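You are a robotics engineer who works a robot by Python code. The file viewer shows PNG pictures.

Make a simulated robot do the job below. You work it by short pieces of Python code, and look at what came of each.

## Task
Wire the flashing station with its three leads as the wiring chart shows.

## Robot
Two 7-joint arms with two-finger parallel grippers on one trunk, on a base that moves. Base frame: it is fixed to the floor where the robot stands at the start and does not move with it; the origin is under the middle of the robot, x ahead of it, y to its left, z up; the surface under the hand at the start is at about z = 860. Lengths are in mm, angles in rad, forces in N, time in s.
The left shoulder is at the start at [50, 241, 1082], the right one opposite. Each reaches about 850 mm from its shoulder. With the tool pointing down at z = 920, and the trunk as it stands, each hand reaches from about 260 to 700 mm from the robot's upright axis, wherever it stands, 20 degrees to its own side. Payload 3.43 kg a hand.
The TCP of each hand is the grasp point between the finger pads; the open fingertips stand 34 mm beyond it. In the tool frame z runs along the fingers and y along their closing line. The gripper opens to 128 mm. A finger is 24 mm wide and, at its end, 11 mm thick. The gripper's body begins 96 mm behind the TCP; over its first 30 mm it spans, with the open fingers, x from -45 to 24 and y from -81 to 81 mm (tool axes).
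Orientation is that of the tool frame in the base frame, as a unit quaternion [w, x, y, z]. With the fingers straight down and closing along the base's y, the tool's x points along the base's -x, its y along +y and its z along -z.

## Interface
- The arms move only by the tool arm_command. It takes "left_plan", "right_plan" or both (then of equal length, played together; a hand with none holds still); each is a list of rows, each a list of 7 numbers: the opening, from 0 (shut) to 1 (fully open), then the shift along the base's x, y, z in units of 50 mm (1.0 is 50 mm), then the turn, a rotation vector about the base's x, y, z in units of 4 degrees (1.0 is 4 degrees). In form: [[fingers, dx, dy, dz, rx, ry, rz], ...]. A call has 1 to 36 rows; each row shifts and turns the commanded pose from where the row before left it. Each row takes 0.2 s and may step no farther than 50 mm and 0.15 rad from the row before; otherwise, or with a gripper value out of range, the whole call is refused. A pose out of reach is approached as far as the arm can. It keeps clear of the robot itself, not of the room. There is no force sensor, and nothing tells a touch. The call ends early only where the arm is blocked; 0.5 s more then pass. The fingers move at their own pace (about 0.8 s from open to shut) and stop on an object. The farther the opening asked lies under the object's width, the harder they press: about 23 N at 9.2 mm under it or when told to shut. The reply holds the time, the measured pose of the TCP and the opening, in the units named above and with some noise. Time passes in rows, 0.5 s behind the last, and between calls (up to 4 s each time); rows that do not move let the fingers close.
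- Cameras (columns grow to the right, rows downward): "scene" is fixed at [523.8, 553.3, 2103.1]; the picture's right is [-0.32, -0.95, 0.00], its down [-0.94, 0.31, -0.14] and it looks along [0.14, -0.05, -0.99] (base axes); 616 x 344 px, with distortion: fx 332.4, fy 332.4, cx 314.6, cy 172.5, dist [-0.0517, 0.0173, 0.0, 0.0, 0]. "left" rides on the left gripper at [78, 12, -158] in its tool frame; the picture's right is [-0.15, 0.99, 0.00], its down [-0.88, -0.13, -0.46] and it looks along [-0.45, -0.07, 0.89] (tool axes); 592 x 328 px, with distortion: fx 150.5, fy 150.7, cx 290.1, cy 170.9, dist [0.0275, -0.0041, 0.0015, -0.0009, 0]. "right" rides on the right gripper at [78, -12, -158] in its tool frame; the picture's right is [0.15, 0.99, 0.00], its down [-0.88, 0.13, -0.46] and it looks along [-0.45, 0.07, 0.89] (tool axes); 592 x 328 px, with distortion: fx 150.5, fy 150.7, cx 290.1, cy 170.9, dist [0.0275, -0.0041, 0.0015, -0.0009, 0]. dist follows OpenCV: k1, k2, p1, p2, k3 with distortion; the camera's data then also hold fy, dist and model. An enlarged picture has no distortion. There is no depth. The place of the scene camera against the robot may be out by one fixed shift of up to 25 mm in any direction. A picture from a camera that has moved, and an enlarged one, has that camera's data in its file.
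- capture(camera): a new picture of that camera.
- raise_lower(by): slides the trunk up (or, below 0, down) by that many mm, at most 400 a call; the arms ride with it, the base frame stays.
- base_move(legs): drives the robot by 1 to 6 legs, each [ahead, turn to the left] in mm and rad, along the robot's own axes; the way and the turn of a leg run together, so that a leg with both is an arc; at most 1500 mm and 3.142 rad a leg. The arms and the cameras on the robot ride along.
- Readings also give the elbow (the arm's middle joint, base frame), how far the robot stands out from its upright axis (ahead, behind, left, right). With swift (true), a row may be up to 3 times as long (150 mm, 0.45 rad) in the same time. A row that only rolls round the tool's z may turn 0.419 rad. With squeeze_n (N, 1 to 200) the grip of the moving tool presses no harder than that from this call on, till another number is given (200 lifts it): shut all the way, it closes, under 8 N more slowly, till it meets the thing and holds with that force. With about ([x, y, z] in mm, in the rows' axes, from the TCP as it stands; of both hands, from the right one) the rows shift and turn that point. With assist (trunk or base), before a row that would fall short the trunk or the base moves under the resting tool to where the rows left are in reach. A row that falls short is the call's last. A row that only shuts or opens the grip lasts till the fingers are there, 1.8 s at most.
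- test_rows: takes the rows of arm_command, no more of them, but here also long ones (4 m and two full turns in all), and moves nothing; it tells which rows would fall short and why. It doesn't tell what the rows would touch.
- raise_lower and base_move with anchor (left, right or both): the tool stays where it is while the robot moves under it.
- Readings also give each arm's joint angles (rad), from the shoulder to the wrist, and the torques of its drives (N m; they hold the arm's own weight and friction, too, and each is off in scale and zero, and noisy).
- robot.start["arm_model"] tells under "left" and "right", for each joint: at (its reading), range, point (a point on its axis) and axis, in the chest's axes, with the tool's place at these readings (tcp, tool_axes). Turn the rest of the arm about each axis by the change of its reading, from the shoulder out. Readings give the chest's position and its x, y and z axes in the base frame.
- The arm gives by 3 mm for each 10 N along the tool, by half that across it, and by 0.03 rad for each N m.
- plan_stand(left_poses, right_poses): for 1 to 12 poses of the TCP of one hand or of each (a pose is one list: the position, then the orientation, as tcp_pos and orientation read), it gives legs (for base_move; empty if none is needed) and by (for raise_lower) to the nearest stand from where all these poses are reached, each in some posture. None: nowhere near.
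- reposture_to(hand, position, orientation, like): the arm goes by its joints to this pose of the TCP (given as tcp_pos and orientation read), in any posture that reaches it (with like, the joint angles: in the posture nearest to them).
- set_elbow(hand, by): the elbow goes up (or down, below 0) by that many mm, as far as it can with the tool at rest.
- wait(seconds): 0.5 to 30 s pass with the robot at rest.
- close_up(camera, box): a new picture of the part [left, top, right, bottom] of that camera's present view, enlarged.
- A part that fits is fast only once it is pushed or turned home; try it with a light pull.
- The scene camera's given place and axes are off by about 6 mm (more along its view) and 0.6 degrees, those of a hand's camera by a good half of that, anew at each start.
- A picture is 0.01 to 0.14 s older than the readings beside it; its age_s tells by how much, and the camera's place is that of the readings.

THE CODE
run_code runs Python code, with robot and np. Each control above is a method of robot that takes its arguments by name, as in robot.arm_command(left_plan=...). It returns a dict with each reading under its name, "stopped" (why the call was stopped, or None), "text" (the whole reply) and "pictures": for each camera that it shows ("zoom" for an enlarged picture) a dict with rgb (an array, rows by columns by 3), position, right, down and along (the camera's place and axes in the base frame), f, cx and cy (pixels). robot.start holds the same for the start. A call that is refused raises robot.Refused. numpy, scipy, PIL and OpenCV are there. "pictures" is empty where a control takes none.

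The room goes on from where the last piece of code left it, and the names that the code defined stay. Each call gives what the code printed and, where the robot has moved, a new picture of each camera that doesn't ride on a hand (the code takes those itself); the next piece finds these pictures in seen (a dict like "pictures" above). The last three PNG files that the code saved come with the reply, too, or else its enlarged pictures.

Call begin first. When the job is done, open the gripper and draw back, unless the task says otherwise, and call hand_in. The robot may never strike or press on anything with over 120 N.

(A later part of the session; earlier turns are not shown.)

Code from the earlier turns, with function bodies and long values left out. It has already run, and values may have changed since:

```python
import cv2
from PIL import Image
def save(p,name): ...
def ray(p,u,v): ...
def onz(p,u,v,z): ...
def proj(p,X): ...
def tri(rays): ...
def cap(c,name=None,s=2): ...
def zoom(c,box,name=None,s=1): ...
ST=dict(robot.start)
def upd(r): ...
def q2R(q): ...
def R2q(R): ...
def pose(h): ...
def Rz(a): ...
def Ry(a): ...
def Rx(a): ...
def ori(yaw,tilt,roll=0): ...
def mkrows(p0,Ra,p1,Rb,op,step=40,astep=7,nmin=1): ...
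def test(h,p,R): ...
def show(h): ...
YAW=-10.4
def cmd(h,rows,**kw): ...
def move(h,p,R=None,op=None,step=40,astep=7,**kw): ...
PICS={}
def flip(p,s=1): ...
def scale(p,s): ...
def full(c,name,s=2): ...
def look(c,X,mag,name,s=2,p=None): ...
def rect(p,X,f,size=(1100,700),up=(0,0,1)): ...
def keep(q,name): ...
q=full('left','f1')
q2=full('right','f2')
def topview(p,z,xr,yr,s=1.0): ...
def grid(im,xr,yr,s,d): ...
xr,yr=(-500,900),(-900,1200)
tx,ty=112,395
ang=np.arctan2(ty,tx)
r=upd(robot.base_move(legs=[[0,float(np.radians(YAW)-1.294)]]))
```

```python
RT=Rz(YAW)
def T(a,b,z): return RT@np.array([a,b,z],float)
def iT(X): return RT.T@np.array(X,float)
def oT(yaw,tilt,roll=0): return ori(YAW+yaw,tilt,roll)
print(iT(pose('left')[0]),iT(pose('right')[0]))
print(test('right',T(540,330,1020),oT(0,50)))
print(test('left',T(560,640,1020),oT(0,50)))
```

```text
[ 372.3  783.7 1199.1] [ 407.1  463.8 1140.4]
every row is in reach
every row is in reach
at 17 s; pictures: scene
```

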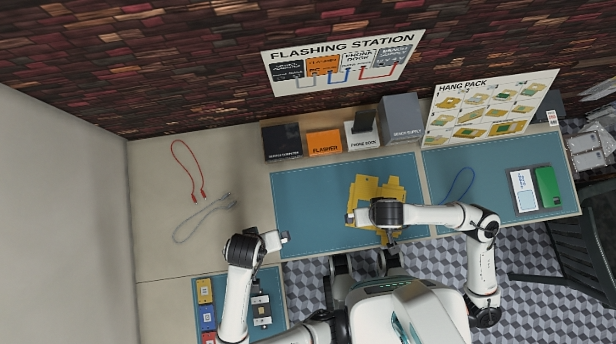

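```python
move('right',T(540,330,1020),oT(0,50)); show('right')
move('left',T(560,640,1020),oT(0,50)); show('left')
full('left','l1'); full('right','r1')
```

```text
right at [ 592.3  226.8 1019.4] err [ 1.6 -0.3 -0.6] rot err deg [-0.   0.   0.1]
right tcp [ 592.3  226.8 1019.4] z [0.754, -0.137, -0.643] y [0.178, 0.984, -0.0] w 128.1 q [2.09, 0.49, -1.77, 2.13, -2.04, 1.43, -1.45] elb [333.1, -27.3, 1214.1]
   left at [ 665.1  527.2 1019.3] err [-1.2 -1.2 -0.7] rot err deg [ 0.1  0.3 -0.1]
left tcp [ 665.1  527.2 1019.3] z [0.75, -0.138, -0.646] y [0.182, 0.983, 0.001] w 128.0 q [-0.43, 2.36, 0.58, 2.24, -1.96, 0.84, -1.62] elb [355.3, 803.8, 1284.0]
at 21 s; pictures: scene, l1.png, r1.png
```

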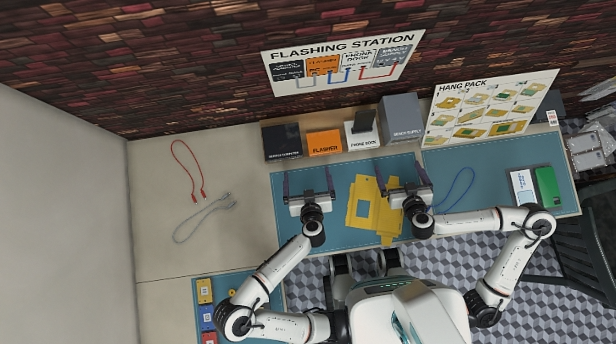

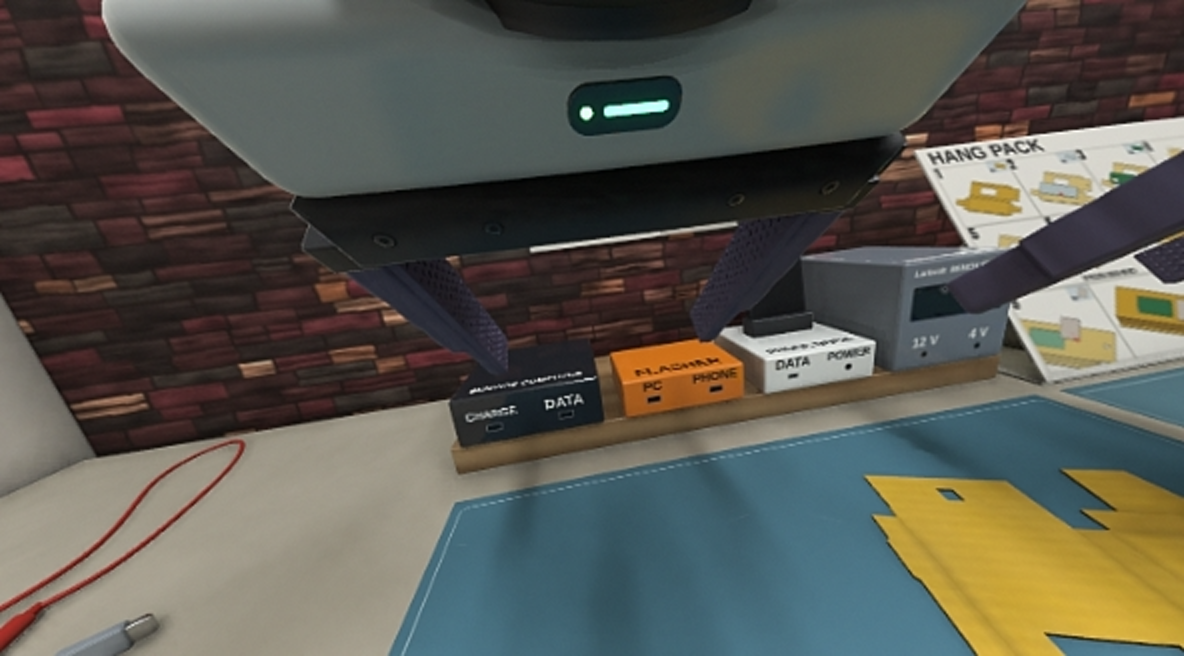

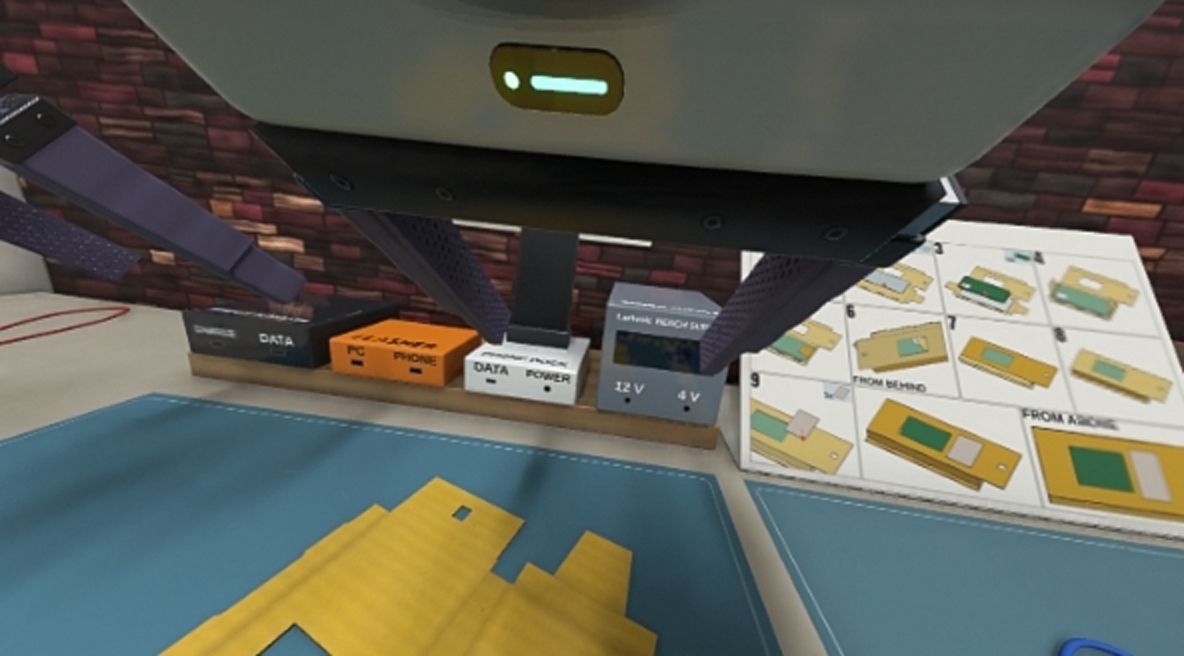

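```python
names=['CH','CD','FPC','FPH','DD','DP','S12','S4']
L=[(494,427),(566,414),(654,399),(715,389),(793,376),(848,366),(924,354),(977,345)]
Rr=[(213,344),(275,352),(357,363),(416,370),(491,381),(547,389),(627,400),(686,409)]
SK={}
for n,l,r_ in zip(names,L,Rr):
    X,e=tri([ray(PICS['l1'],*l),ray(PICS['r1'],*r_)]); SK[n]=X; print(n,iT(X),e)
def sockviews(h,ns):
    p=cap(h); out={}
    for n in ns:
        u,v=proj(p,SK[n])
        if not(5<u<587 and 5<v<323): continue
        q=look(h,SK[n],6,'tmp',s=1,p=p); out[n]=q
    return out
def frontal(q,n,half=(20,14),s=8,X0=None):
    # resample on the plane of the device fronts
    X0=SK[n] if X0 is None else X0
    bs=np.arange(half[0]*s,-half[0]*s-1,-1)/s; zs=np.arange(half[1]*s,-half[1]*s-1,-1)/s
    Z,B=np.meshgrid(zs,bs,indexing='ij')
    P=X0+B[...,None]*RT[:,1]+Z[...,None]*np.array([0,0,1.])-q['position']
    w=P@q['along']
    u=q['f']*(P@q['right'])/w+q['cx']; v=q.get('fy',q['f'])*(P@q['down'])/w+q['cy']
    return cv2.remap(q['rgb'],u.astype(np.float32),v.astype(np.float32),cv2.INTER_CUBIC)
V={}
V[('left',0)]=sockviews('left',names); V[('right',0)]=sockviews('right',names)
def sheet(keys,name,s=4):
    rows=[]
    for k in keys:
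        rows.append(np.hstack([frontal(V[k][n],n,s=s) if n in V[k] else np.zeros((28*s+1,40*s+1,3),np.uint8) for n in names]))
    Image.fromarray(np.vstack(rows)).save(name)
sheet(list(V),'sheet.png')
```

```text
CH [646.1 746.2 905.8] [1.67, 1.67]
CD [648.3 679.3 906.1] [1.85, 1.85]
FPC [652.8 592.4 905. ] [2.02, 2.02]
FPH [655.7 529.2 904.8] [1.58, 1.58]
DD [657.  446.6 905. ] [2.3, 2.3]
DP [659.1 385.9 905.2] [3.09, 3.09]
S12 [661.9 300.5 905. ] [3.03, 3.03]
S4 [664.1 238.5 904.7] [3.65, 3.65]
at 21 s; pictures: tmp.png, sheet.png
```

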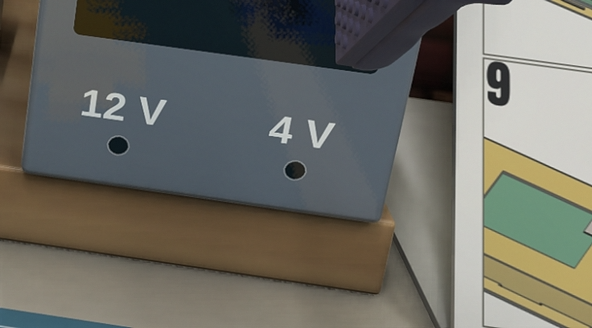

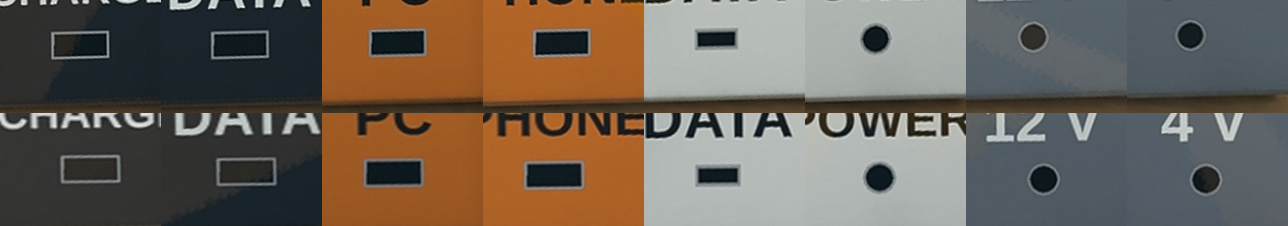

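```python
import os
def sockviews(h,ns):
    p=cap(h); out={}
    for n in ns:
        u,v=proj(p,SK[n])
        if not(8<u<584 and 8<v<320): continue
        H,W=328,592; w,hh=W/12,H/12
        u=min(max(u,w),W-w); v=min(max(v,hh),H-hh)
        q=zoom(h,[u-w,v-hh,u+w,v+hh]); q['tool']=pose(h); out[n]=q
    return out
LP=[(T(590,600,975),oT(0,55)),(T(580,700,990),oT(-30,50,0)),(T(570,520,1000),oT(25,50,0)),(T(560,600,1060),oT(0,35,25)),(T(560,620,1040),oT(-10,45,-25)),(T(590,640,1090),oT(0,25,0)),(T(480,620,1000),oT(0,60,0))]
move('right',T(450,200,1100),oT(0,30))
for i,(p,R) in enumerate(LP):
    t=test('left',p,R)
    if 'every row' not in t: print(i,t); continue
    move('left',p,R); V[('left',i+1)]=sockviews('left',names)
sheet([k for k in V if k[0]=='left'],'sheet.png')
```

```text
right at [ 478.2  117.2 1101.2] err [-0.5  1.7  1.2] rot err deg [ 0.1 -0.1  0.1]
   left at [689.6 481.6 976.6] err [ 1.  -2.   1.6] rot err deg [ 0.1 -0.3  0.4]
   left at [699.3 586.2 987.9] err [ 2.5  2.4 -2.1] rot err deg [-0.1  0.3 -0.1]
2 left hand would fall short: row 6, 7 (row 6: joint 1, 2 at its end (1 is at the shoulder); short by 8.0 mm and 0.035 rad; another posture of the arm reaches the last pose; with assist the robot looks for a place from which the rows are in reach)
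3 left hand would fall short: row 1, 2, 3, 4, 5, 6 (row 1: joint 2, 5 at its end (1 is at the shoulder); short by 8.0 mm and 0.052 rad; another posture of the arm reaches the last pose; with assist the robot looks for a place from which the rows are in reach)
4 left hand would fall short: row 4 (row 4: joint 2, 5 at its end (1 is at the shoulder); short by 26.0 mm and 0.14 rad; another posture of the arm reaches the last pose; with assist the robot looks for a place from which the rows are in reach)
5 left hand would fall short: row 1, 2, 3, 4, 5 (row 1: joint 2, 5 at its end (1 is at the shoulder); short by 10.0 mm and 0.052 rad; another posture of the arm reaches the last pose; with assist the robot looks for a place from which the rows are in reach)
6 left hand would fall short: row 3, 4 (row 3: joint 4 at its end (1 is at the shoulder); short by 8.0 mm and 0.035 rad; the last pose is in reach with the trunk moved by -100.0 mm; with assist the robot looks for a place from which the rows are in reach)
at 26 s; pictures: scene, sheet.png
```

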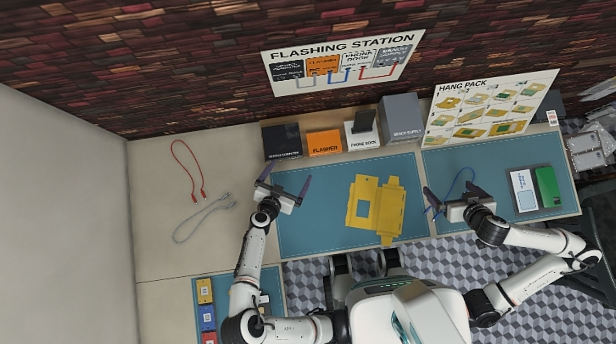

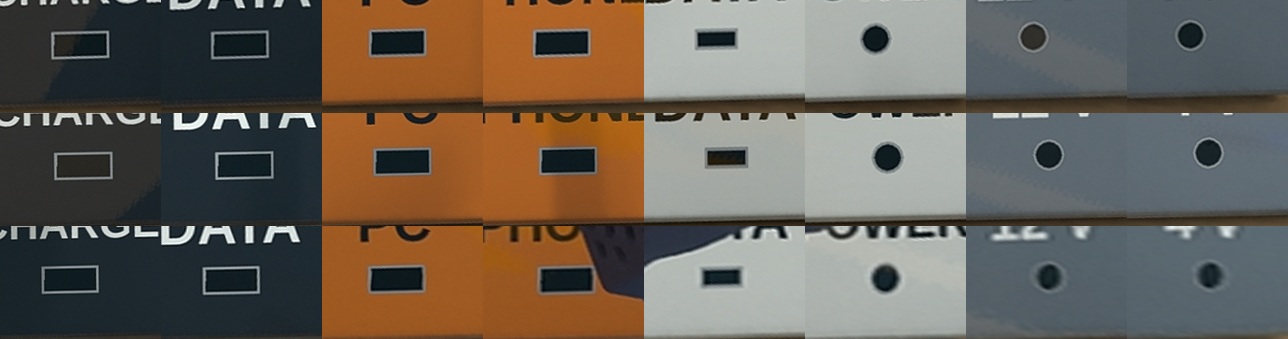

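```python
from scipy.optimize import least_squares
AM=robot.start['arm_model']
def rodr(a,t):
    K=np.array([[0,-a[2],a[1]],[a[2],0,-a[0]],[-a[1],a[0],0]]); return np.eye(3)+np.sin(t)*K+(1-np.cos(t))*K@K
AX={h:np.array(AM[h]['axis'])/np.linalg.norm(AM[h]['axis'],axis=1)[:,None] for h in AM}
PT={h:np.array(AM[h]['point'],float) for h in AM}
LIM={h:np.array(AM[h]['range']) for h in AM}
def chest():
    return np.array(ST['chest position'],float),np.array(ST['chest axes'],float).T
def fk(h,q,ch=None,jac=False):
    c,C=chest() if ch is None else ch
    R=C.copy(); t=c.copy(); pts=[]; axs=[]
    for i in range(7):
        pts.append(R@PT[h][i]+t); axs.append(R@AX[h][i])
        Ri=rodr(AX[h][i],q[i]-AM[h]['at'][i])
        t=t+R@(PT[h][i]-Ri@PT[h][i]); R=R@Ri
    p=R@np.array(AM[h]['tcp'])+t; Rt=R@np.array(AM[h]['tool_axes']).T
    if jac:
        J=np.array([np.r_[np.cross(a,p-o),a*200] for a,o in zip(axs,pts)]).T
        return p,Rt,pts,J
    return p,Rt,pts
def ik(h,p,R,q0,ch=None,it=60,center=0.0):
    q=np.array(q0,float); lo,hi=LIM[h].T; mid=(lo+hi)/2; hw=(hi-lo)/2
    for k in range(it):
        pp,RR,pts,J=fk(h,q,ch,True)
        e=np.r_[p-pp,200*cv2.Rodrigues(R@RR.T)[0].ravel()]
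        Ji=J.T@np.linalg.inv(J@J.T+100*np.eye(6))
        dq=Ji@e
        if center and k<it-10:
            g=-((q-mid)/hw)**7/hw
            dq+=center*(np.eye(7)-Ji@J)@g
        m=np.abs(dq).max()
        if m>0.4: dq*=0.4/m
        q=np.clip(q+dq,lo,hi)
        if not center and np.linalg.norm(e)<0.2: break
    pp,RR,pts=fk(h,q,ch)
    e=np.linalg.norm(np.r_[p-pp,200*cv2.Rodrigues(R@RR.T)[0].ravel()])
    return q,e,np.minimum(q-lo,hi-q).min(),pts[3]
rng=np.random.default_rng(0)
def iks(h,p,R,n=25,ch=None,pr=True):
    out=[]
    for k in range(n):
        q0=rng.uniform(*LIM[h].T)
        q,e,m,el=ik(h,p,R,q0,ch,it=70,center=0.3)
        if e<1 and not any(np.abs(q-o[0]).max()<0.35 for o in out): out.append((q,m,el))
    out.sort(key=lambda o:-o[1])
    if pr:
        for q,m,el in out[:5]: print('   q',np.round(q,2).tolist(),'margin %.2f'%m,'elbow(t)',iT(el))
    return out
for h in AM:
    p,R,pts=fk(h,ST[h+'_joint angles']); print(p,pose(h)[0],pts[3],ST[h+'_elbow']); show(h)
print(ST['chest position'])
for h,b in (('left',679),('left',592),('left',446),('right',446),('right',238)):
    print(h,b); iks(h,T(610,b,932),oT(0,30))
```

```text
[698.4 585.2 988.1] [699.3 586.2 987.9] [ 331.1  780.3 1316.9] [332.0, 779.3, 1315.9]
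left tcp [699.3 586.2 987.9] z [0.578, -0.499, -0.645] y [0.65, 0.76, -0.005] w 128.0 q [-0.29, 2.53, -0.11, 1.98, -2.49, -0.26, -1.58] elb [332.0, 779.3, 1315.9]
[ 478.9  116.  1100.6] [ 478.5  114.9 1101.9] [ 220.7 -113.4 1214. ] [221.6, -114.7, 1215.0]
right tcp [ 478.5  114.9 1101.9] z [0.494, -0.088, -0.865] y [0.181, 0.984, 0.003] w 128.1 q [2.28, 0.92, -1.54, 2.12, -1.38, 1.66, -1.94] elb [221.6, -114.7, 1215.0]
[112.6, 393.2, 1080.9]
left 679
   q [1.95, 0.96, -1.89, 1.83, -1.77, 1.18, -2.21] margin 0.68 elbow(t) [ 276.7  888.5 1147.8]
   q [1.42, 0.95, -1.19, 1.83, -1.99, 1.49, -2.31] margin 0.52 elbow(t) [ 289.2  886.8 1058.3]
   q [1.08, 0.8, -0.73, 1.83, 0.95, -1.72, 0.7] margin 0.29 elbow(t) [301.1 858.2 988.6]
   q [-0.83, 2.33, 0.76, 1.83, 1.56, -0.91, 0.96] margin 0.24 elbow(t) [ 268.6  861.4 1221.3]
   q [-0.82, 2.34, 0.74, 1.83, -1.58, 0.9, -2.18] margin 0.23 elbow(t) [ 268.4  860.2 1223.4]
left 592
   q [1.91, 0.74, -1.84, 1.81, 1.34, -1.24, 1.14] margin 0.70 elbow(t) [ 323.6  840.2 1157.7]
   q [1.6, 0.76, -1.44, 1.81, -1.97, 1.46, -2.08] margin 0.55 elbow(t) [ 333.2  843.4 1091.7]
   q [-0.97, 2.49, 0.97, 1.81, 1.49, -1.02, 1.18] margin 0.07 elbow(t) [ 312.7  819.8 1216.2]
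   q [-0.97, 2.49, 0.96, 1.81, -1.65, 1.02, -1.96] margin 0.07 elbow(t) [ 312.5  819.3 1217. ]
left 446
   q [1.89, 0.32, -1.81, 1.61, 1.36, -1.29, 1.36] margin 0.72 elbow(t) [ 379.6  722.6 1172. ]
   q [1.97, 0.29, -1.91, 1.61, -1.71, 1.21, -1.77] margin 0.66 elbow(t) [ 373.6  716.4 1193.4]
   q [1.45, 0.3, -1.24, 1.61, 0.96, -1.69, 1.18] margin 0.31 elbow(t) [ 393.6  716.8 1050.6]
   q [1.15, 0.13, -0.84, 1.61, 0.57, -1.93, 0.93] margin 0.07 elbow(t) [380.7 668.6 967.6]
right 446
   q [1.93, 0.03, -1.87, 1.38, -1.68, 1.24, -1.76] margin 0.43 elbow(t) [ 379.6  171.6 1185.8]
   q [1.38, -0.01, -1.14, 1.38, 0.78, -1.76, 1.14] margin 0.25 elbow(t) [ 393.4  182.3 1030.7]
right 238
   q [1.83, 0.68, -1.72, 1.78, 1.29, -1.3, 1.15] margin 0.71 elbow(t) [ 331.7  -16.3 1142.1]
   q [1.56, 0.67, -1.38, 1.78, -2.0, 1.5, -2.07] margin 0.50 elbow(t) [ 339.9  -15.4 1081.2]
   q [1.3, 0.6, -1.04, 1.78, 0.96, -1.7, 0.96] margin 0.31 elbow(t) [ 345.    3. 1020.]
   q [-1.02, 2.55, 1.03, 1.78, 1.48, -1.05, 1.2] margin 0.02 elbow(t) [ 318.5    4.2 1211.4]
at 26 s; pictures: none, as the robot has not moved
```

```python
P=T(520,740,1120);R=oT(-10,30)
print(test('left',P,R))
o=iks('left',P,R)
```

```text
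left hand would fall short: row 1, 2, 3, 4 (row 1: joint 2, 5 at its end (1 is at the shoulder); short by 11.0 mm and 0.052 rad; another posture of the arm reaches the last pose; with assist the robot looks for a place from which the rows are in reach)
   q [-0.27, 2.11, 0.74, 1.8, 1.98, -1.33, 0.41] margin 0.46 elbow(t) [ 154.7  906.6 1240.7]
   q [-0.5, 2.02, 1.06, 1.8, -1.28, 1.47, -2.68] margin 0.32 elbow(t) [ 176.   918.4 1208.1]
   q [2.11, 1.16, -1.41, 1.8, 1.69, -1.69, 0.51] margin 0.32 elbow(t) [ 214.8  923.  1156.3]
   q [2.1, 1.16, -1.4, 1.8, -1.46, 1.7, -2.63] margin 0.31 elbow(t) [ 215.7  922.9 1155.2]
   q [2.81, -0.39, 2.31, 1.8, 1.0, 1.17, 1.98] margin 0.01 elbow(t) [ 199.6  541.6 1352.5]
at 26 s; pictures: scene
```

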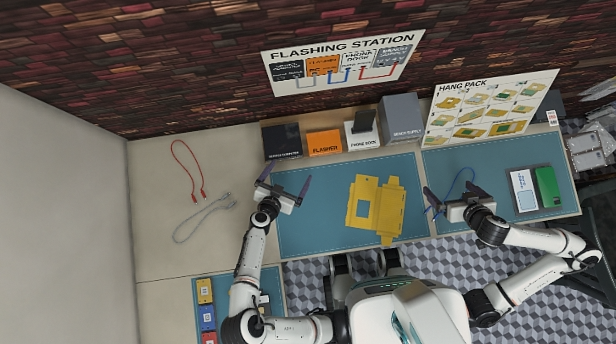

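```python
for P,R in ((T(560,640,1020),oT(0,50)),(T(470,720,1140),oT(0,25))):
    t=test('left',P,R); print(t)
    if 'every row' in t: move('left',P,R)
show('left')
```

```text
every row is in reach
   left at [687.1 567.  998.3] err [ 20.8  38.6 -21.7] rot err deg [ -0.1  -0.2 -20.7]
left hand would fall short: row 1, 2, 3, 4, 5 (row 1: joint 2, 5 at its end (1 is at the shoulder); short by 35.0 mm and 0.105 rad; another posture of the arm reaches the last pose; with assist the robot looks for a place from which the rows are in reach)
left tcp [687.1 567.  998.3] z [0.658, -0.398, -0.639] y [0.517, 0.856, -0.0] w 128.0 q [-0.24, 2.56, -0.03, 2.12, -2.67, -0.0, -1.22] elb [321.5, 770.6, 1332.0]
at 27 s; pictures: scene
```

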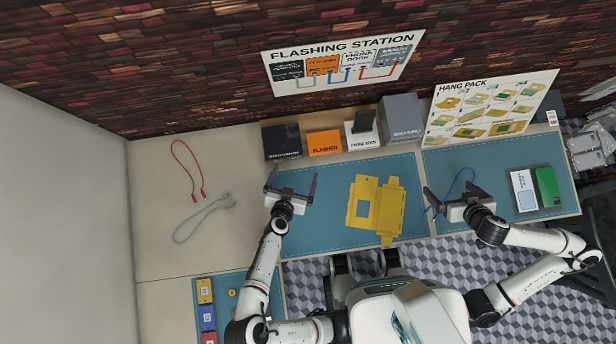

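```python
r=upd(robot.raise_lower(by=140)); print(r['stopped'],ST['chest position'])
P=T(480,720,1200);R=oT(0,25)
o=iks('left',P,R)
q,e,m,el=ik('left',P,R,[1.91,0.9,-1.84,1.9,1.34,-1.24,1.0],center=0.2); print(q,e,m)
try:
    r=upd(robot.reposture_to(hand='left',position=P.tolist(),orientation=R2q(R),like=q.tolist())); print(r['stopped']); show('left')
except robot.Refused as e: print('refused',e)
```

```text
None [112.4, 392.5, 1220.4]
   q [-0.26, 2.08, 0.7, 2.04, -1.26, 1.35, -2.37] margin 0.48 elbow(t) [ 151.9  911.1 1372.5]
   q [-0.26, 2.08, 0.7, 2.04, 1.89, -1.35, 0.77] margin 0.48 elbow(t) [ 151.9  911.1 1372.4]
   q [2.28, 1.21, -1.71, 2.04, 1.71, -1.64, 0.84] margin 0.37 elbow(t) [ 194.6  928.5 1302.3]
   q [2.13, 1.21, -1.53, 2.04, -1.46, 1.69, -2.3] margin 0.32 elbow(t) [ 203.3  928.7 1289.4]
[ 2.2  1.2 -1.7  2.   1.7 -1.6  0.8] 1.1368683772161603e-13 0.3582430995785866
None
left tcp [ 602.4  621.  1199.3] z [0.416, -0.077, -0.906] y [0.187, 0.982, 0.003] w 128.0 q [2.17, 1.21, -1.58, 2.04, 1.68, -1.67, 0.84] elb [365.9, 879.3, 1291.0]
at 35 s; pictures: scene
```

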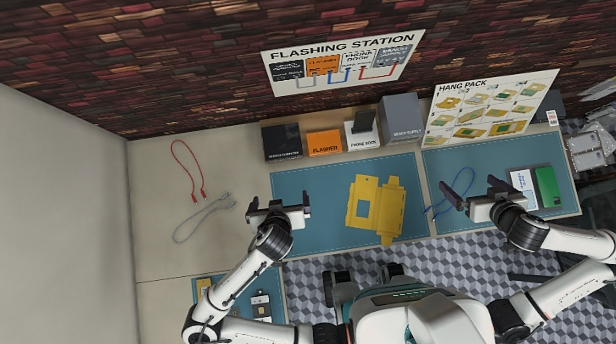

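```python
P=T(450,200,1240);R=oT(0,30)
q,e,m,el=ik('right',P,R,[2.2,0.9,-1.6,2.1,1.7,-1.6,1.1],center=0.0); print(q,e,m)
try:
    r=upd(robot.reposture_to(hand='right',position=P.tolist(),orientation=R2q(R),like=q.tolist())); print(r['stopped']); show('right')
except robot.Refused as e: print('refused',e)
r=upd(robot.raise_lower(by=-110)); print(r['stopped'],ST['chest position']); show('left'); show('right')
```

```text
[ 2.3  0.9 -1.5  2.1  1.8 -1.7  1.2] 5.295237447835509e-05 0.3486421389298038
None
right tcp [ 478.4  115.5 1240.2] z [0.489, -0.091, -0.868] y [0.182, 0.983, -0.001] w 128.1 q [2.3, 0.92, -1.55, 2.12, 1.78, -1.66, 1.2] elb [220.3, -112.1, 1355.3]
None [112.7, 393.3, 1111.8]
left tcp [ 601.8  621.4 1090.9] z [0.416, -0.077, -0.906] y [0.187, 0.982, 0.003] w 128.0 q [2.18, 1.21, -1.59, 2.04, 1.68, -1.67, 0.84] elb [363.4, 877.3, 1182.6]
right tcp [ 478.3  115.4 1131.1] z [0.49, -0.093, -0.867] y [0.18, 0.984, -0.003] w 128.1 q [2.3, 0.92, -1.56, 2.12, 1.77, -1.66, 1.19] elb [219.8, -109.9, 1248.1]
at 42 s; pictures: scene
```

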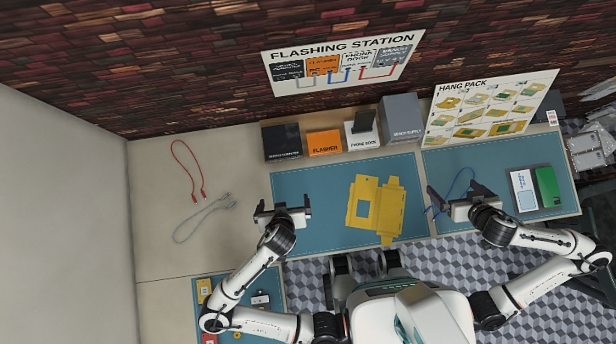

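```python
def go(h,p,R=None,**kw):
    if R is None: R=pose(h)[1]
    t=test(h,p,R)
    if 'every row' not in t: print('NOT MOVED:',t); return False
    move(h,p,R,**kw); return True
for i,(p,R) in enumerate(LP[2:]+[(T(590,560,1000),oT(-35,45,0))]):
    if go('left',p,R): V[('left',i+3)]=sockviews('left',names)
go('left',T(480,780,1090),oT(0,25))
RP=[(T(590,400,985),oT(0,55)),(T(575,330,1000),oT(30,50,0)),(T(570,420,1000),oT(-25,50,0)),(T(560,380,1060),oT(0,35,25)),(T(560,400,1040),oT(10,45,-25)),(T(570,400,1100),oT(0,25,0)),(T(490,380,1000),oT(0,60,0))]
go('right',T(500,350,1080),oT(0,40))
for i,(p,R) in enumerate(RP):
    if go('right',p,R): V[('right',i+1)]=sockviews('right',names)
sheet([k for k in V if k[0]=='left'],'sheet.png',s=3)
sheet([k for k in V if k[0]=='right'],'sheet2.png',s=3)
print(list(V))
```

```text
left at [654.6 407.5 999.9] err [ 0.1 -1.1 -0.1] rot err deg [-0.1 -0.1  0.4]
   left at [ 659.8  489.3 1058.3] err [ 0.7  0.2 -1.7] rot err deg [-0.2  0.3 -0.1]
   left at [ 662.1  508.  1041.3] err [-0.6 -0.7  1.3] rot err deg [ 0.2 -0.2  0.1]
   left at [ 696.4  524.8 1087.1] err [ 0.6  1.8 -2.9] rot err deg [-0.3  0.2  0.2]
NOT MOVED: left hand would fall short: row 5 (row 5: joint 4 at its end (1 is at the shoulder); short by 28.0 mm and 0.122 rad; the last pose is in reach with the trunk moved by -150.0 mm; with assist the robot looks for a place from which the rows are in reach)
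   left at [ 681.3  443.2 1001.7] err [-0.1 -1.1  1.7] rot err deg [ 0.2 -0.2 -0.1]
   left at [ 612.2  680.8 1090.1] err [-0.7  0.3  0.1] rot err deg [-0.2 -0.2 -0.1]
   right at [ 555.9  253.2 1080.7] err [ 0.9 -0.8  0.7] rot err deg [ 0.2  0.1 -0.3]
   right at [651.3 288.6 985.4] err [-1.2  1.7  0.4] rot err deg [-0.2  0.1 -0.1]
   right at [ 625.6  220.5 1000.7] err [ 0.5 -0.3  0.7] rot err deg [0.4 0.  0.2]
   right at [637.2 309.7 998. ] err [ 0.7 -0.5 -2. ] rot err deg [-0.4 -0.2  0. ]
   right at [ 619.   272.2 1060.9] err [-0.4 -0.5  0.9] rot err deg [ 0.2 -0.1  0.2]
   right at [ 624.1  292.2 1039.2] err [ 1.1 -0.1 -0.8] rot err deg [-0.4  0.2 -0.2]
   right at [ 632.   291.  1101.2] err [-0.8  0.5  1.2] rot err deg [ 0.2  0.2 -0.1]
   right at [550.8 285.3 998.5] err [ 0.3 -0.  -1.5] rot err deg [-0.  -0.3  0.1]
[('left', 0), ('right', 0), ('left', 1), ('left', 2), ('left', 3), ('left', 4), ('left', 5), ('left', 6), ('left', 8), ('right', 1), ('right', 2), ('right', 3), ('right', 4), ('right', 5), ('right', 6), ('right', 7)]
at 66 s; pictures: scene, sheet.png, sheet2.png
```

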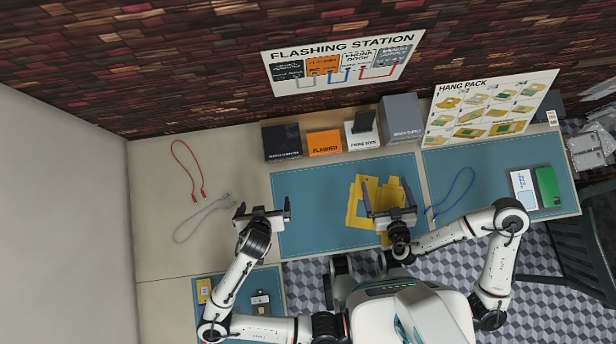

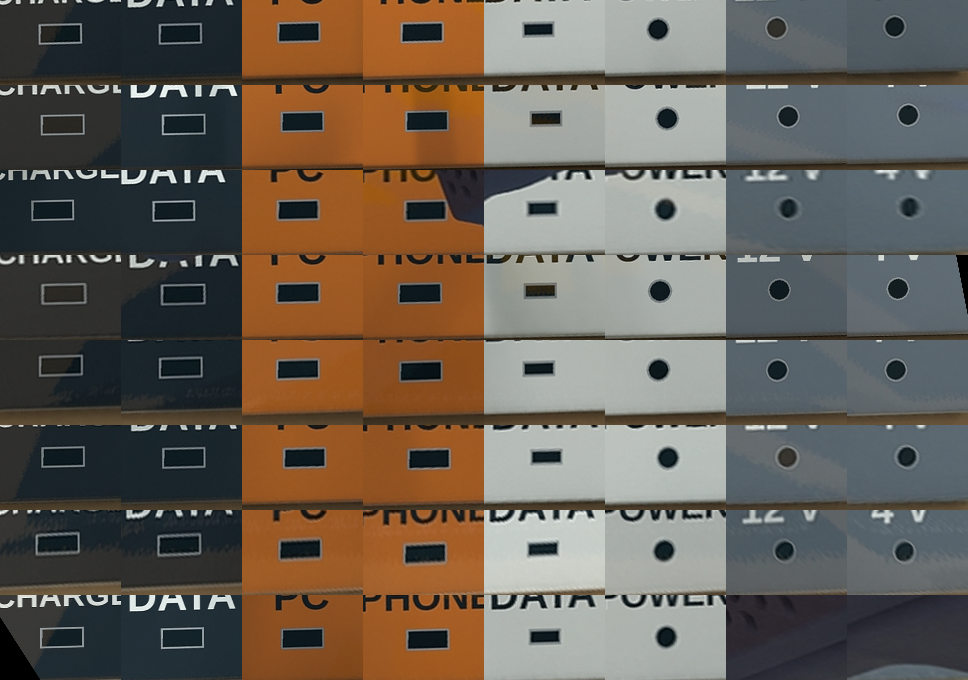

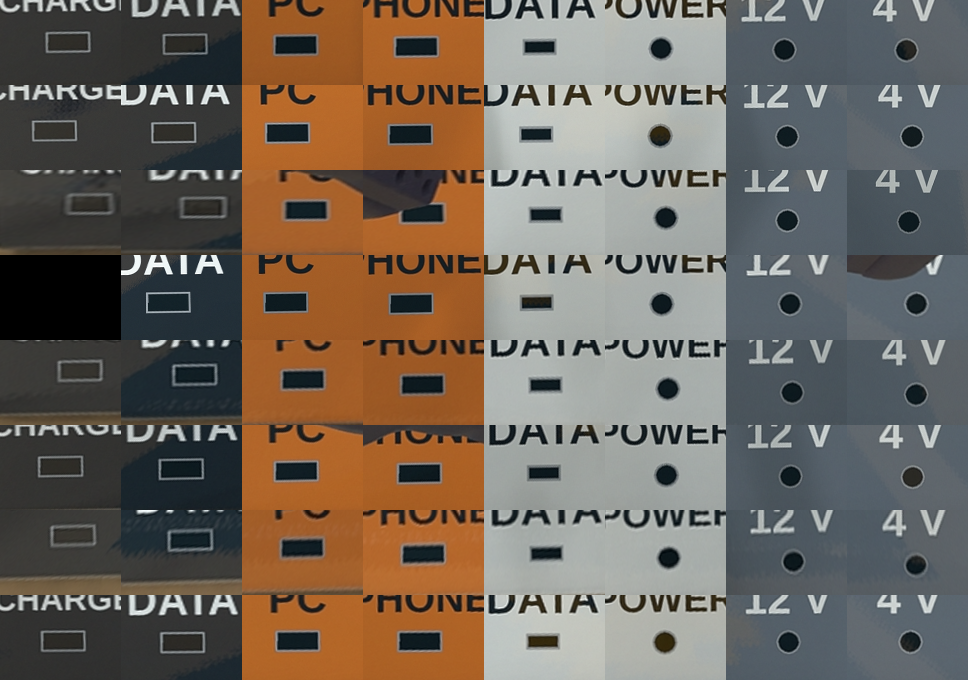

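```python
def gray(im): return im.astype(np.float32)[...,2]*0.6+im.astype(np.float32)[...,1]*0.4
def peak(r):
    j,i=np.unravel_index(np.argmax(r),r.shape)
    def sub(a,b,c): 
        d=a-2*b+c; return 0.5*(a-c)/d if d<0 else 0
    di=sub(r[j,i-1],r[j,i],r[j,i+1]) if 0<i<r.shape[1]-1 else 0
    dj=sub(r[j-1,i],r[j,i],r[j+1,i]) if 0<j<r.shape[0]-1 else 0
    return i+di,j+dj,r[j,i]
HW={n:(9,5) for n in names}; HW.update(DD=(7,4),DP=(5.5,5.5),S12=(5.5,5.5),S4=(5.5,5.5))
TPL={}
def crop(g,c,hw,s=8): return cv2.getRectSubPix(g,(int(2*hw[0]*s+1),int(2*hw[1]*s+1)),(float(c[0]),float(c[1])))
def match(g,t):
    i,j,v=peak(cv2.matchTemplate(g,t,cv2.TM_CCOEFF_NORMED)); return np.array([i+(t.shape[1]-1)/2,j+(t.shape[0]-1)/2]),v
init={'CH':(('left',2),(53,41)),'CD':(('left',2),(53,41)),'FPC':(('left',3),(56,38)),'FPH':(('left',3),(57,38)),'DD':(('left',4),(55,29)),'DP':(('left',3),(55,36)),'S12':(('right',1),(61,51)),'S4':(('right',1),(65,51))}
for n,(k,c) in init.items():
    g=gray(frontal(V[k][n],n)); c=np.array(c)*8/3
    for it in range(3):
        t=crop(g,c,HW[n]); c2,v=match(g,t[::-1,::-1].copy()); c=(c+c2)/2
    t=crop(g,c,HW[n]); TPL[n]=(t+t[::-1,::-1]+t[::-1]+t[:,::-1])/4
def findsock(q,n,X0=None):
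    X0=SK[n] if X0 is None else X0
    g=gray(frontal(q,n,X0=X0)); c,v=match(g,TPL[n])
    X=X0+RT[:,1]*(160-c[0])/8+np.array([0,0,1.])*(112-c[1])/8
    return X,v
OBS=[]
for k in V:
    line=[]
    for n,q in V[k].items():
        X,v=findsock(q,n); line.append('%.2f'%v)
        if v>0.8:
            d=X-q['position']; Rc=np.array([q['right'],q['down'],q['along']]); d=Rc@d
            OBS.append((k,n,d/np.linalg.norm(d)))
    print(k,line)
keys=list(V)
CAMP={k:(lambda q:(np.array(q['position']),np.array([q['right'],q['down'],q['along']]).T))(next(iter(V[k].values()))) for k in keys}
def unpack(x):
    return x[:12].reshape(2,6),x[12:36].reshape(8,3),x[36:].reshape(-1,6)
def res(x,raw=False):
    m,pts,pv=unpack(x); out=[]
    cams={}
    for i,k in enumerate(keys):
        o,Rc=CAMP[k]; mm=m[0 if k[0]=='left' else 1]+pv[i]
        cams[k]=(o+Rc@mm[:3],Rc@cv2.Rodrigues(mm[3:]/1000)[0])
    for k,n,d in OBS:
        o,Rc=cams[k]; v=Rc.T@(pts[names.index(n)]-o); v=v/np.linalg.norm(v)
        out.append((v-d)/0.0003)
    out=np.concatenate(out)
    if raw: return out*0.3
    return np.r_[out,(m[:,:3]/4).ravel(),(m[:,3:]/7).ravel(),(pv[:,:3]/0.6).ravel(),(pv[:,3:]/2).ravel()]
x0=np.r_[np.zeros(12),np.concatenate([SK[n] for n in names]),np.zeros(6*len(keys))]
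sol=least_squares(res,x0,loss='soft_l1')
m,pts,pv=unpack(sol.x)
np.set_printoptions(precision=2)
print(m); print(np.array([iT(p) for p in pts])); print(pv); print('rms mrad',np.sqrt((res(sol.x,True)**2).mean()))
cov=np.linalg.inv(sol.jac.T@sol.jac); print(np.sqrt(np.diag(cov))[:18])
```

```text
('left', 0) ['0.94', '0.95', '0.93', '0.94', '1.00', '0.99', '0.92', '0.92']
('right', 0) ['0.89', '0.86', '0.98', '0.97', '0.99', '0.99', '0.99', '0.99']
('left', 1) ['0.92', '0.92', '0.95', '0.95', '0.99', '1.00', '0.96', '0.94']
('left', 2) ['0.96', '0.97', '0.92', '0.91', '0.99', '0.99', '0.90', '0.90']
('left', 3) ['0.85', '0.86', '0.98', '0.97', '0.99', '1.00', '0.96', '0.95']
('left', 4) ['0.88', '0.90', '0.95', '0.94', '1.00', '0.99', '0.93', '0.92']
('left', 5) ['0.94', '0.93', '0.94', '0.94', '1.00', '0.99', '0.94', '0.93']
('left', 6) ['0.80', '0.84', '0.90', '0.89', '0.99', '0.99', '0.91', '0.91']
('left', 8) ['0.90', '0.90', '0.92', '0.94', '0.99', '0.99', '0.47', '0.40']
('right', 1) ['0.85', '0.84', '0.97', '0.96', '0.99', '0.99', '1.00', '1.00']
('right', 2) ['0.79', '0.84', '0.94', '0.76', '0.99', '0.99', '0.99', '0.99']
('right', 3) ['0.84', '0.96', '0.96', '0.99', '0.99', '0.99', '0.98']
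('right', 4) ['0.86', '0.86', '0.96', '0.94', '0.99', '0.99', '0.99', '0.99']
('right', 5) ['0.80', '0.81', '0.97', '0.96', '0.99', '0.99', '0.99', '0.99']
('right', 6) ['0.77', '0.77', '0.92', '0.89', '0.99', '0.99', '0.97', '0.96']
('right', 7) ['0.87', '0.87', '0.98', '0.97', '0.99', '0.99', '0.99', '0.99']
[[ 0.29  0.34  1.6   0.23 -4.7  10.49]
 [-0.66  2.85  7.26  8.54  4.83  4.6 ]]
[[651.19 746.84 906.74]
 [652.29 679.21 906.68]
 [653.73 592.66 906.62]
 [654.89 528.99 906.53]
 [656.39 447.36 906.38]
 [657.47 387.58 906.31]
 [659.   303.68 906.14]
 [660.19 243.62 905.99]]
[[-0.2   0.1  -0.78 -0.51 10.69  0.8 ]
 [ 0.71 -0.32 -1.8   1.02 -8.84 -0.44]
 [ 0.69 -0.49  0.56  0.48 -0.9   0.35]
 [-0.    1.17  0.01 -1.09  1.12  0.58]
 [-0.65 -0.27 -0.07  0.65 -1.17  0.33]
 [-1.16 -0.27  0.8   0.89 -1.56 -1.19]
 [ 2.03 -0.74 -0.22  2.71 -0.4  -2.11]
 [-0.42  0.32  0.63 -1.92  0.17 -0.41]
 [ 0.84  0.62 -1.39 -0.69  0.02  1.9 ]
 [-1.55  0.19 -0.11 -0.58 -0.49 -0.16]
 [ 0.92  0.33  0.22 -0.88  0.89  0.31]
 [-1.24 -0.16  0.85  0.21  0.04  0.01]
 [-0.13 -0.56  0.78  1.81  1.79  0.2 ]
 [-0.09  0.51 -0.79 -0.61 -0.44  0.17]
 [ 0.49 -0.23 -0.12  1.29  1.18 -0.61]
 [-0.04  0.27  0.18 -1.41 -0.04  0.88]]
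rms mrad 0.07851629330011378
[0.4  0.7  1.35 2.07 1.82 2.2  0.54 0.68 1.48 2.07 1.94 2.14 0.89 0.81 0.75 0.84 0.7  0.62]
at 66 s; pictures: none, as the robot has not moved
```

```python
F=np.diag([-1.,-1,1])
for k in (('left',0),('right',0)):
    CAMP[k]=(CAMP[k][0],CAMP[k][1]@F)
OBS=[(k,n,F@d if k[1]==0 else d) for k,n,d in OBS]
def res2(x):
    m,pts,pv=unpack(x)
    r=res(x); r[-len(keys)*6:-len(keys)*3]*=0.6/0.8
    return np.r_[r,(pts[:,2]-pts[:,2].mean())/0.05]
sol=least_squares(res2,x0)
m,pts,pv=unpack(sol.x)
print(m); print(np.array([iT(p) for p in pts])); print(pv.std(0)); print('rms mrad',np.sqrt((res(sol.x,True)**2).mean()))
cov=np.linalg.inv(sol.jac.T@sol.jac); print(np.sqrt(np.diag(cov))[:18])
MOUNT={'left':m[0].copy(),'right':m[1].copy()}
for n,p in zip(names,pts): SK[n]=p.copy()
d=SK['CH']-SK['S4']; YAW=np.degrees(np.arctan2(d[1],d[0]))-90; RT=Rz(YAW); print('YAW',YAW)
for n in names: print(n,iT(SK[n]))
def fix(p,c):
    if c=='scene': return p
    q=dict(p); Rc=np.array([p['right'],p['down'],p['along']]).T; mm=MOUNT[c]
    q['position']=np.array(p['position'])+Rc@mm[:3]; R2=Rc@cv2.Rodrigues(mm[3:]/1000)[0]
    q['right'],q['down'],q['along']=R2.T
    q['tool']=pose(c)
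    return q
def cap(c):
    return fix(robot.capture(camera=c)['pictures'][c],c)
def zoom(c,box):
    return fix(robot.close_up(camera=c,box=[float(b) for b in box])['pictures']['zoom'],c)
def zat(c,X,mag,p=None):
    if p is None: p=cap(c)
    H,W=p['rgb'].shape[:2]
    u,v=proj(p,X) if len(X)==3 else X
    w,h=W/mag/2,H/mag/2
    u=min(max(u,w),W-w); v=min(max(v,h),H-h)
    return zoom(c,[u-w,v-h,u+w,v+h])
def look(c,X,mag,name,s=2,p=None):
    z=zat(c,X,mag,p)
    return keep(flip(z,s) if c!='scene' else scale(z,s),name)
for h in ('left','right'):
    p=cap(h); tp,tR=pose(h); print(h,tR.T@(p['position']-tp),tR.T@p['along'],tR.T@p['right'])
```

```text
[[ 0.23  1.18 -1.02  1.38 -3.48  8.54]
 [-3.09  3.55  5.48  8.27  8.68  3.56]]
[[650.42 748.15 906.77]
 [651.71 680.02 906.76]
 [653.38 592.8  906.78]
 [654.67 528.64 906.77]
 [656.29 446.44 906.75]
 [657.46 386.3  906.78]
 [659.06 302.01 906.77]
 [660.27 241.77 906.76]]
[0.73 0.5  0.57 0.89 0.82 0.8 ]
rms mrad 0.07659637416894213
[0.99 0.9  1.24 1.78 2.22 1.26 1.01 0.91 1.27 1.97 2.33 1.15 0.86 1.05 0.87 0.77 0.88 0.87]
YAW -9.285372739548961
CH [664.85 735.36 906.77]
CD [664.82 667.21 906.76]
FPC [664.79 579.97 906.78]
FPH [664.83 515.8  906.77]
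DD [664.85 433.59 906.75]
DP [664.85 373.43 906.78]
S12 [664.81 289.13 906.77]
S4 [664.85 228.88 906.76]
left [  76.48   12.64 -159.72] [-0.45 -0.07  0.89] [-0.16  0.99 -0.  ]
right [  72.93  -14.06 -154.11] [-0.44  0.07  0.89] [ 0.15  0.99 -0.01]
at 66 s; pictures: none, as the robot has not moved
```

```python
for X in ([751,956,865],[755,919,865],[720,838,865],[682,830,865],[427,142,865],[397,125,865]): print(iT(X))
go('right',T(470,200,1080),oT(0,30))
go('left',T(560,930,1010),oT(25,35)); show('left')
full('left','l1')
p=cap('left')
look('left',[690,835,865],3,'g1',p=p); look('left',[745,937,865],4,'rd1',p=p)
```

```text
[ 586.91 1064.65  865.  ]
[ 596.82 1028.78  865.  ]
[575.35 943.19 865.  ]
[539.14 929.17 865.  ]
[398.49 209.04 865.  ]
[371.63 187.42 865.  ]
   right at [ 497.1  122.3 1081.2] err [1.  0.8 1.2] rot err deg [ 0.2 -0.  -0. ]
   left at [ 702.8  827.9 1011.9] err [0.1 0.4 1.9] rot err deg [-0.1  0.1 -0.2]
left tcp [ 702.8  827.9 1011.9] z [0.551, 0.152, -0.82] y [-0.268, 0.963, -0.001] w 128.0 q [1.93, 1.48, -1.65, 1.78, 1.24, -1.39, 0.76] elb [310.5, 914.7, 1125.6]
at 69 s; pictures: scene, l1.png, g1.png, rd1.png
```

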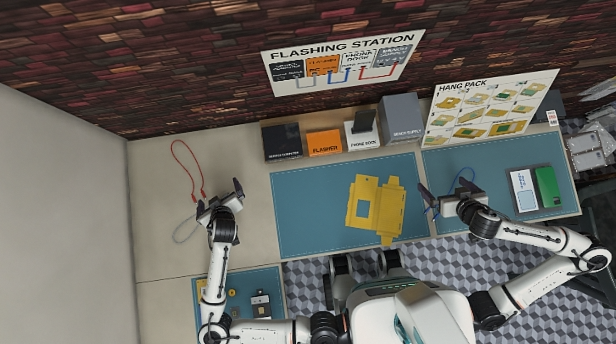

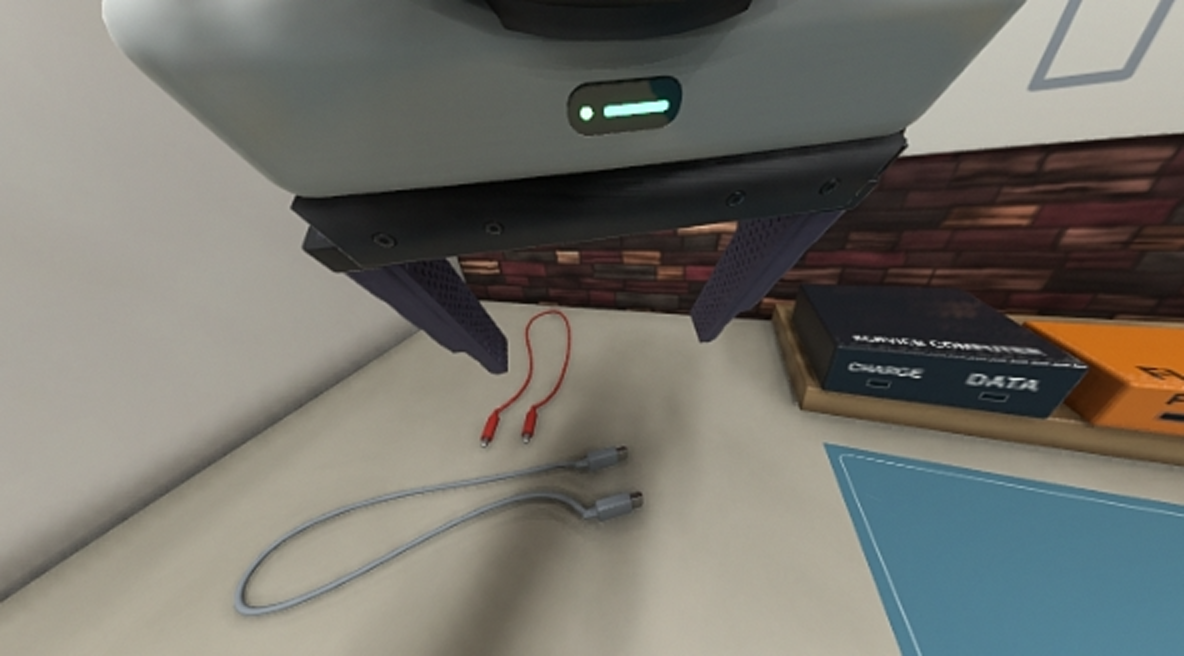

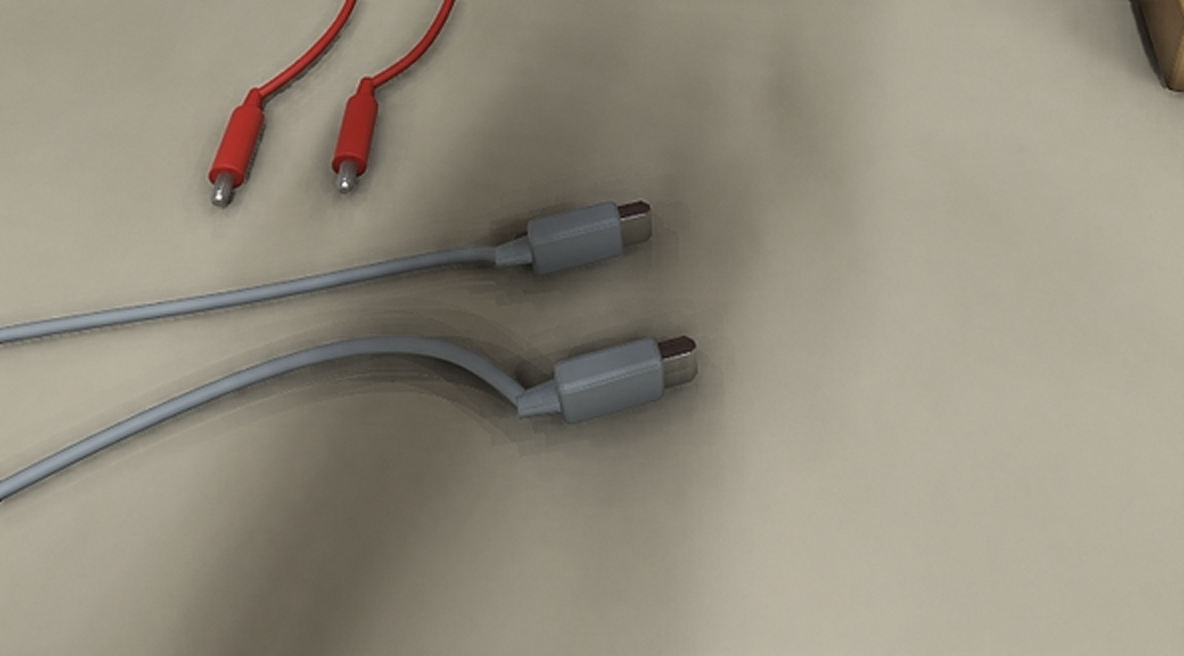

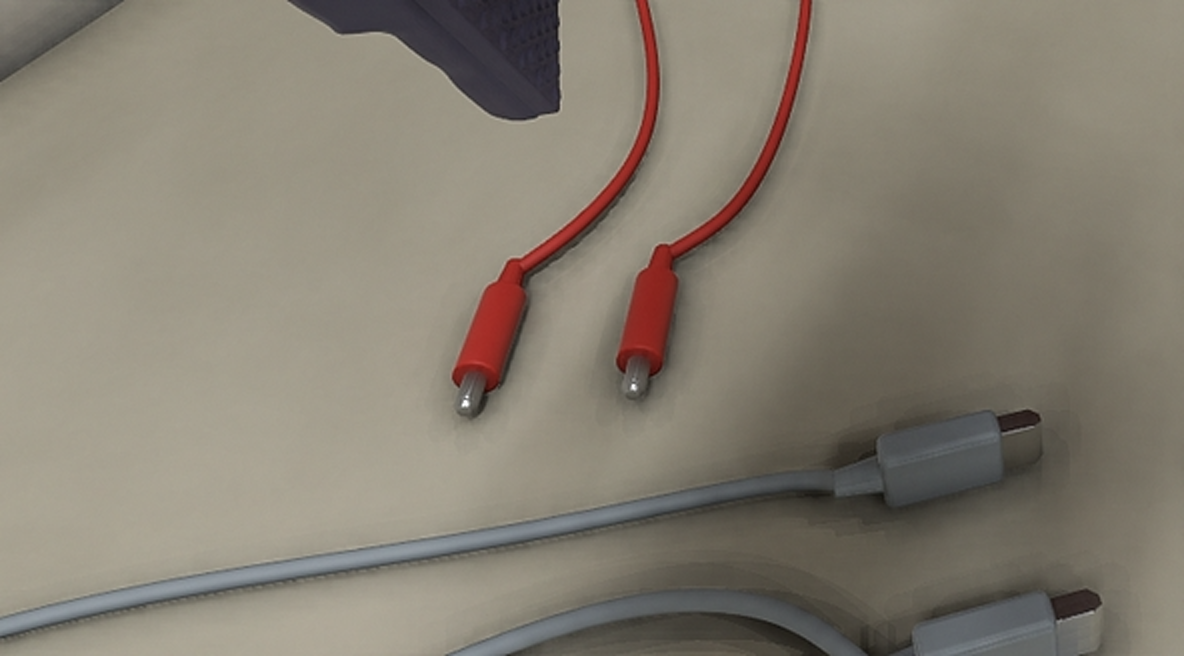

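```python
look('left',[700,828,868],6,'g1',p=p)
go('left',T(560,1010,1000),oT(-25,25)); show('left')
p=cap('left')
look('left',[700,828,868],6,'g2',p=p); look('left',[745,937,865],6,'rd2',p=p)
```

```text
left at [716.7 906.2 998.4] err [ 1.1 -0.2 -1.6] rot err deg [-0.1  0.3  0.1]
left tcp [716.7 906.2 998.4] z [0.345, -0.239, -0.908] y [0.562, 0.827, -0.004] w 128.0 q [1.87, 1.34, -1.61, 0.99, 1.78, -1.5, -0.73] elb [348.7, 894.6, 1139.9]
at 71 s; pictures: scene, g1.png, g2.png, rd2.png
```

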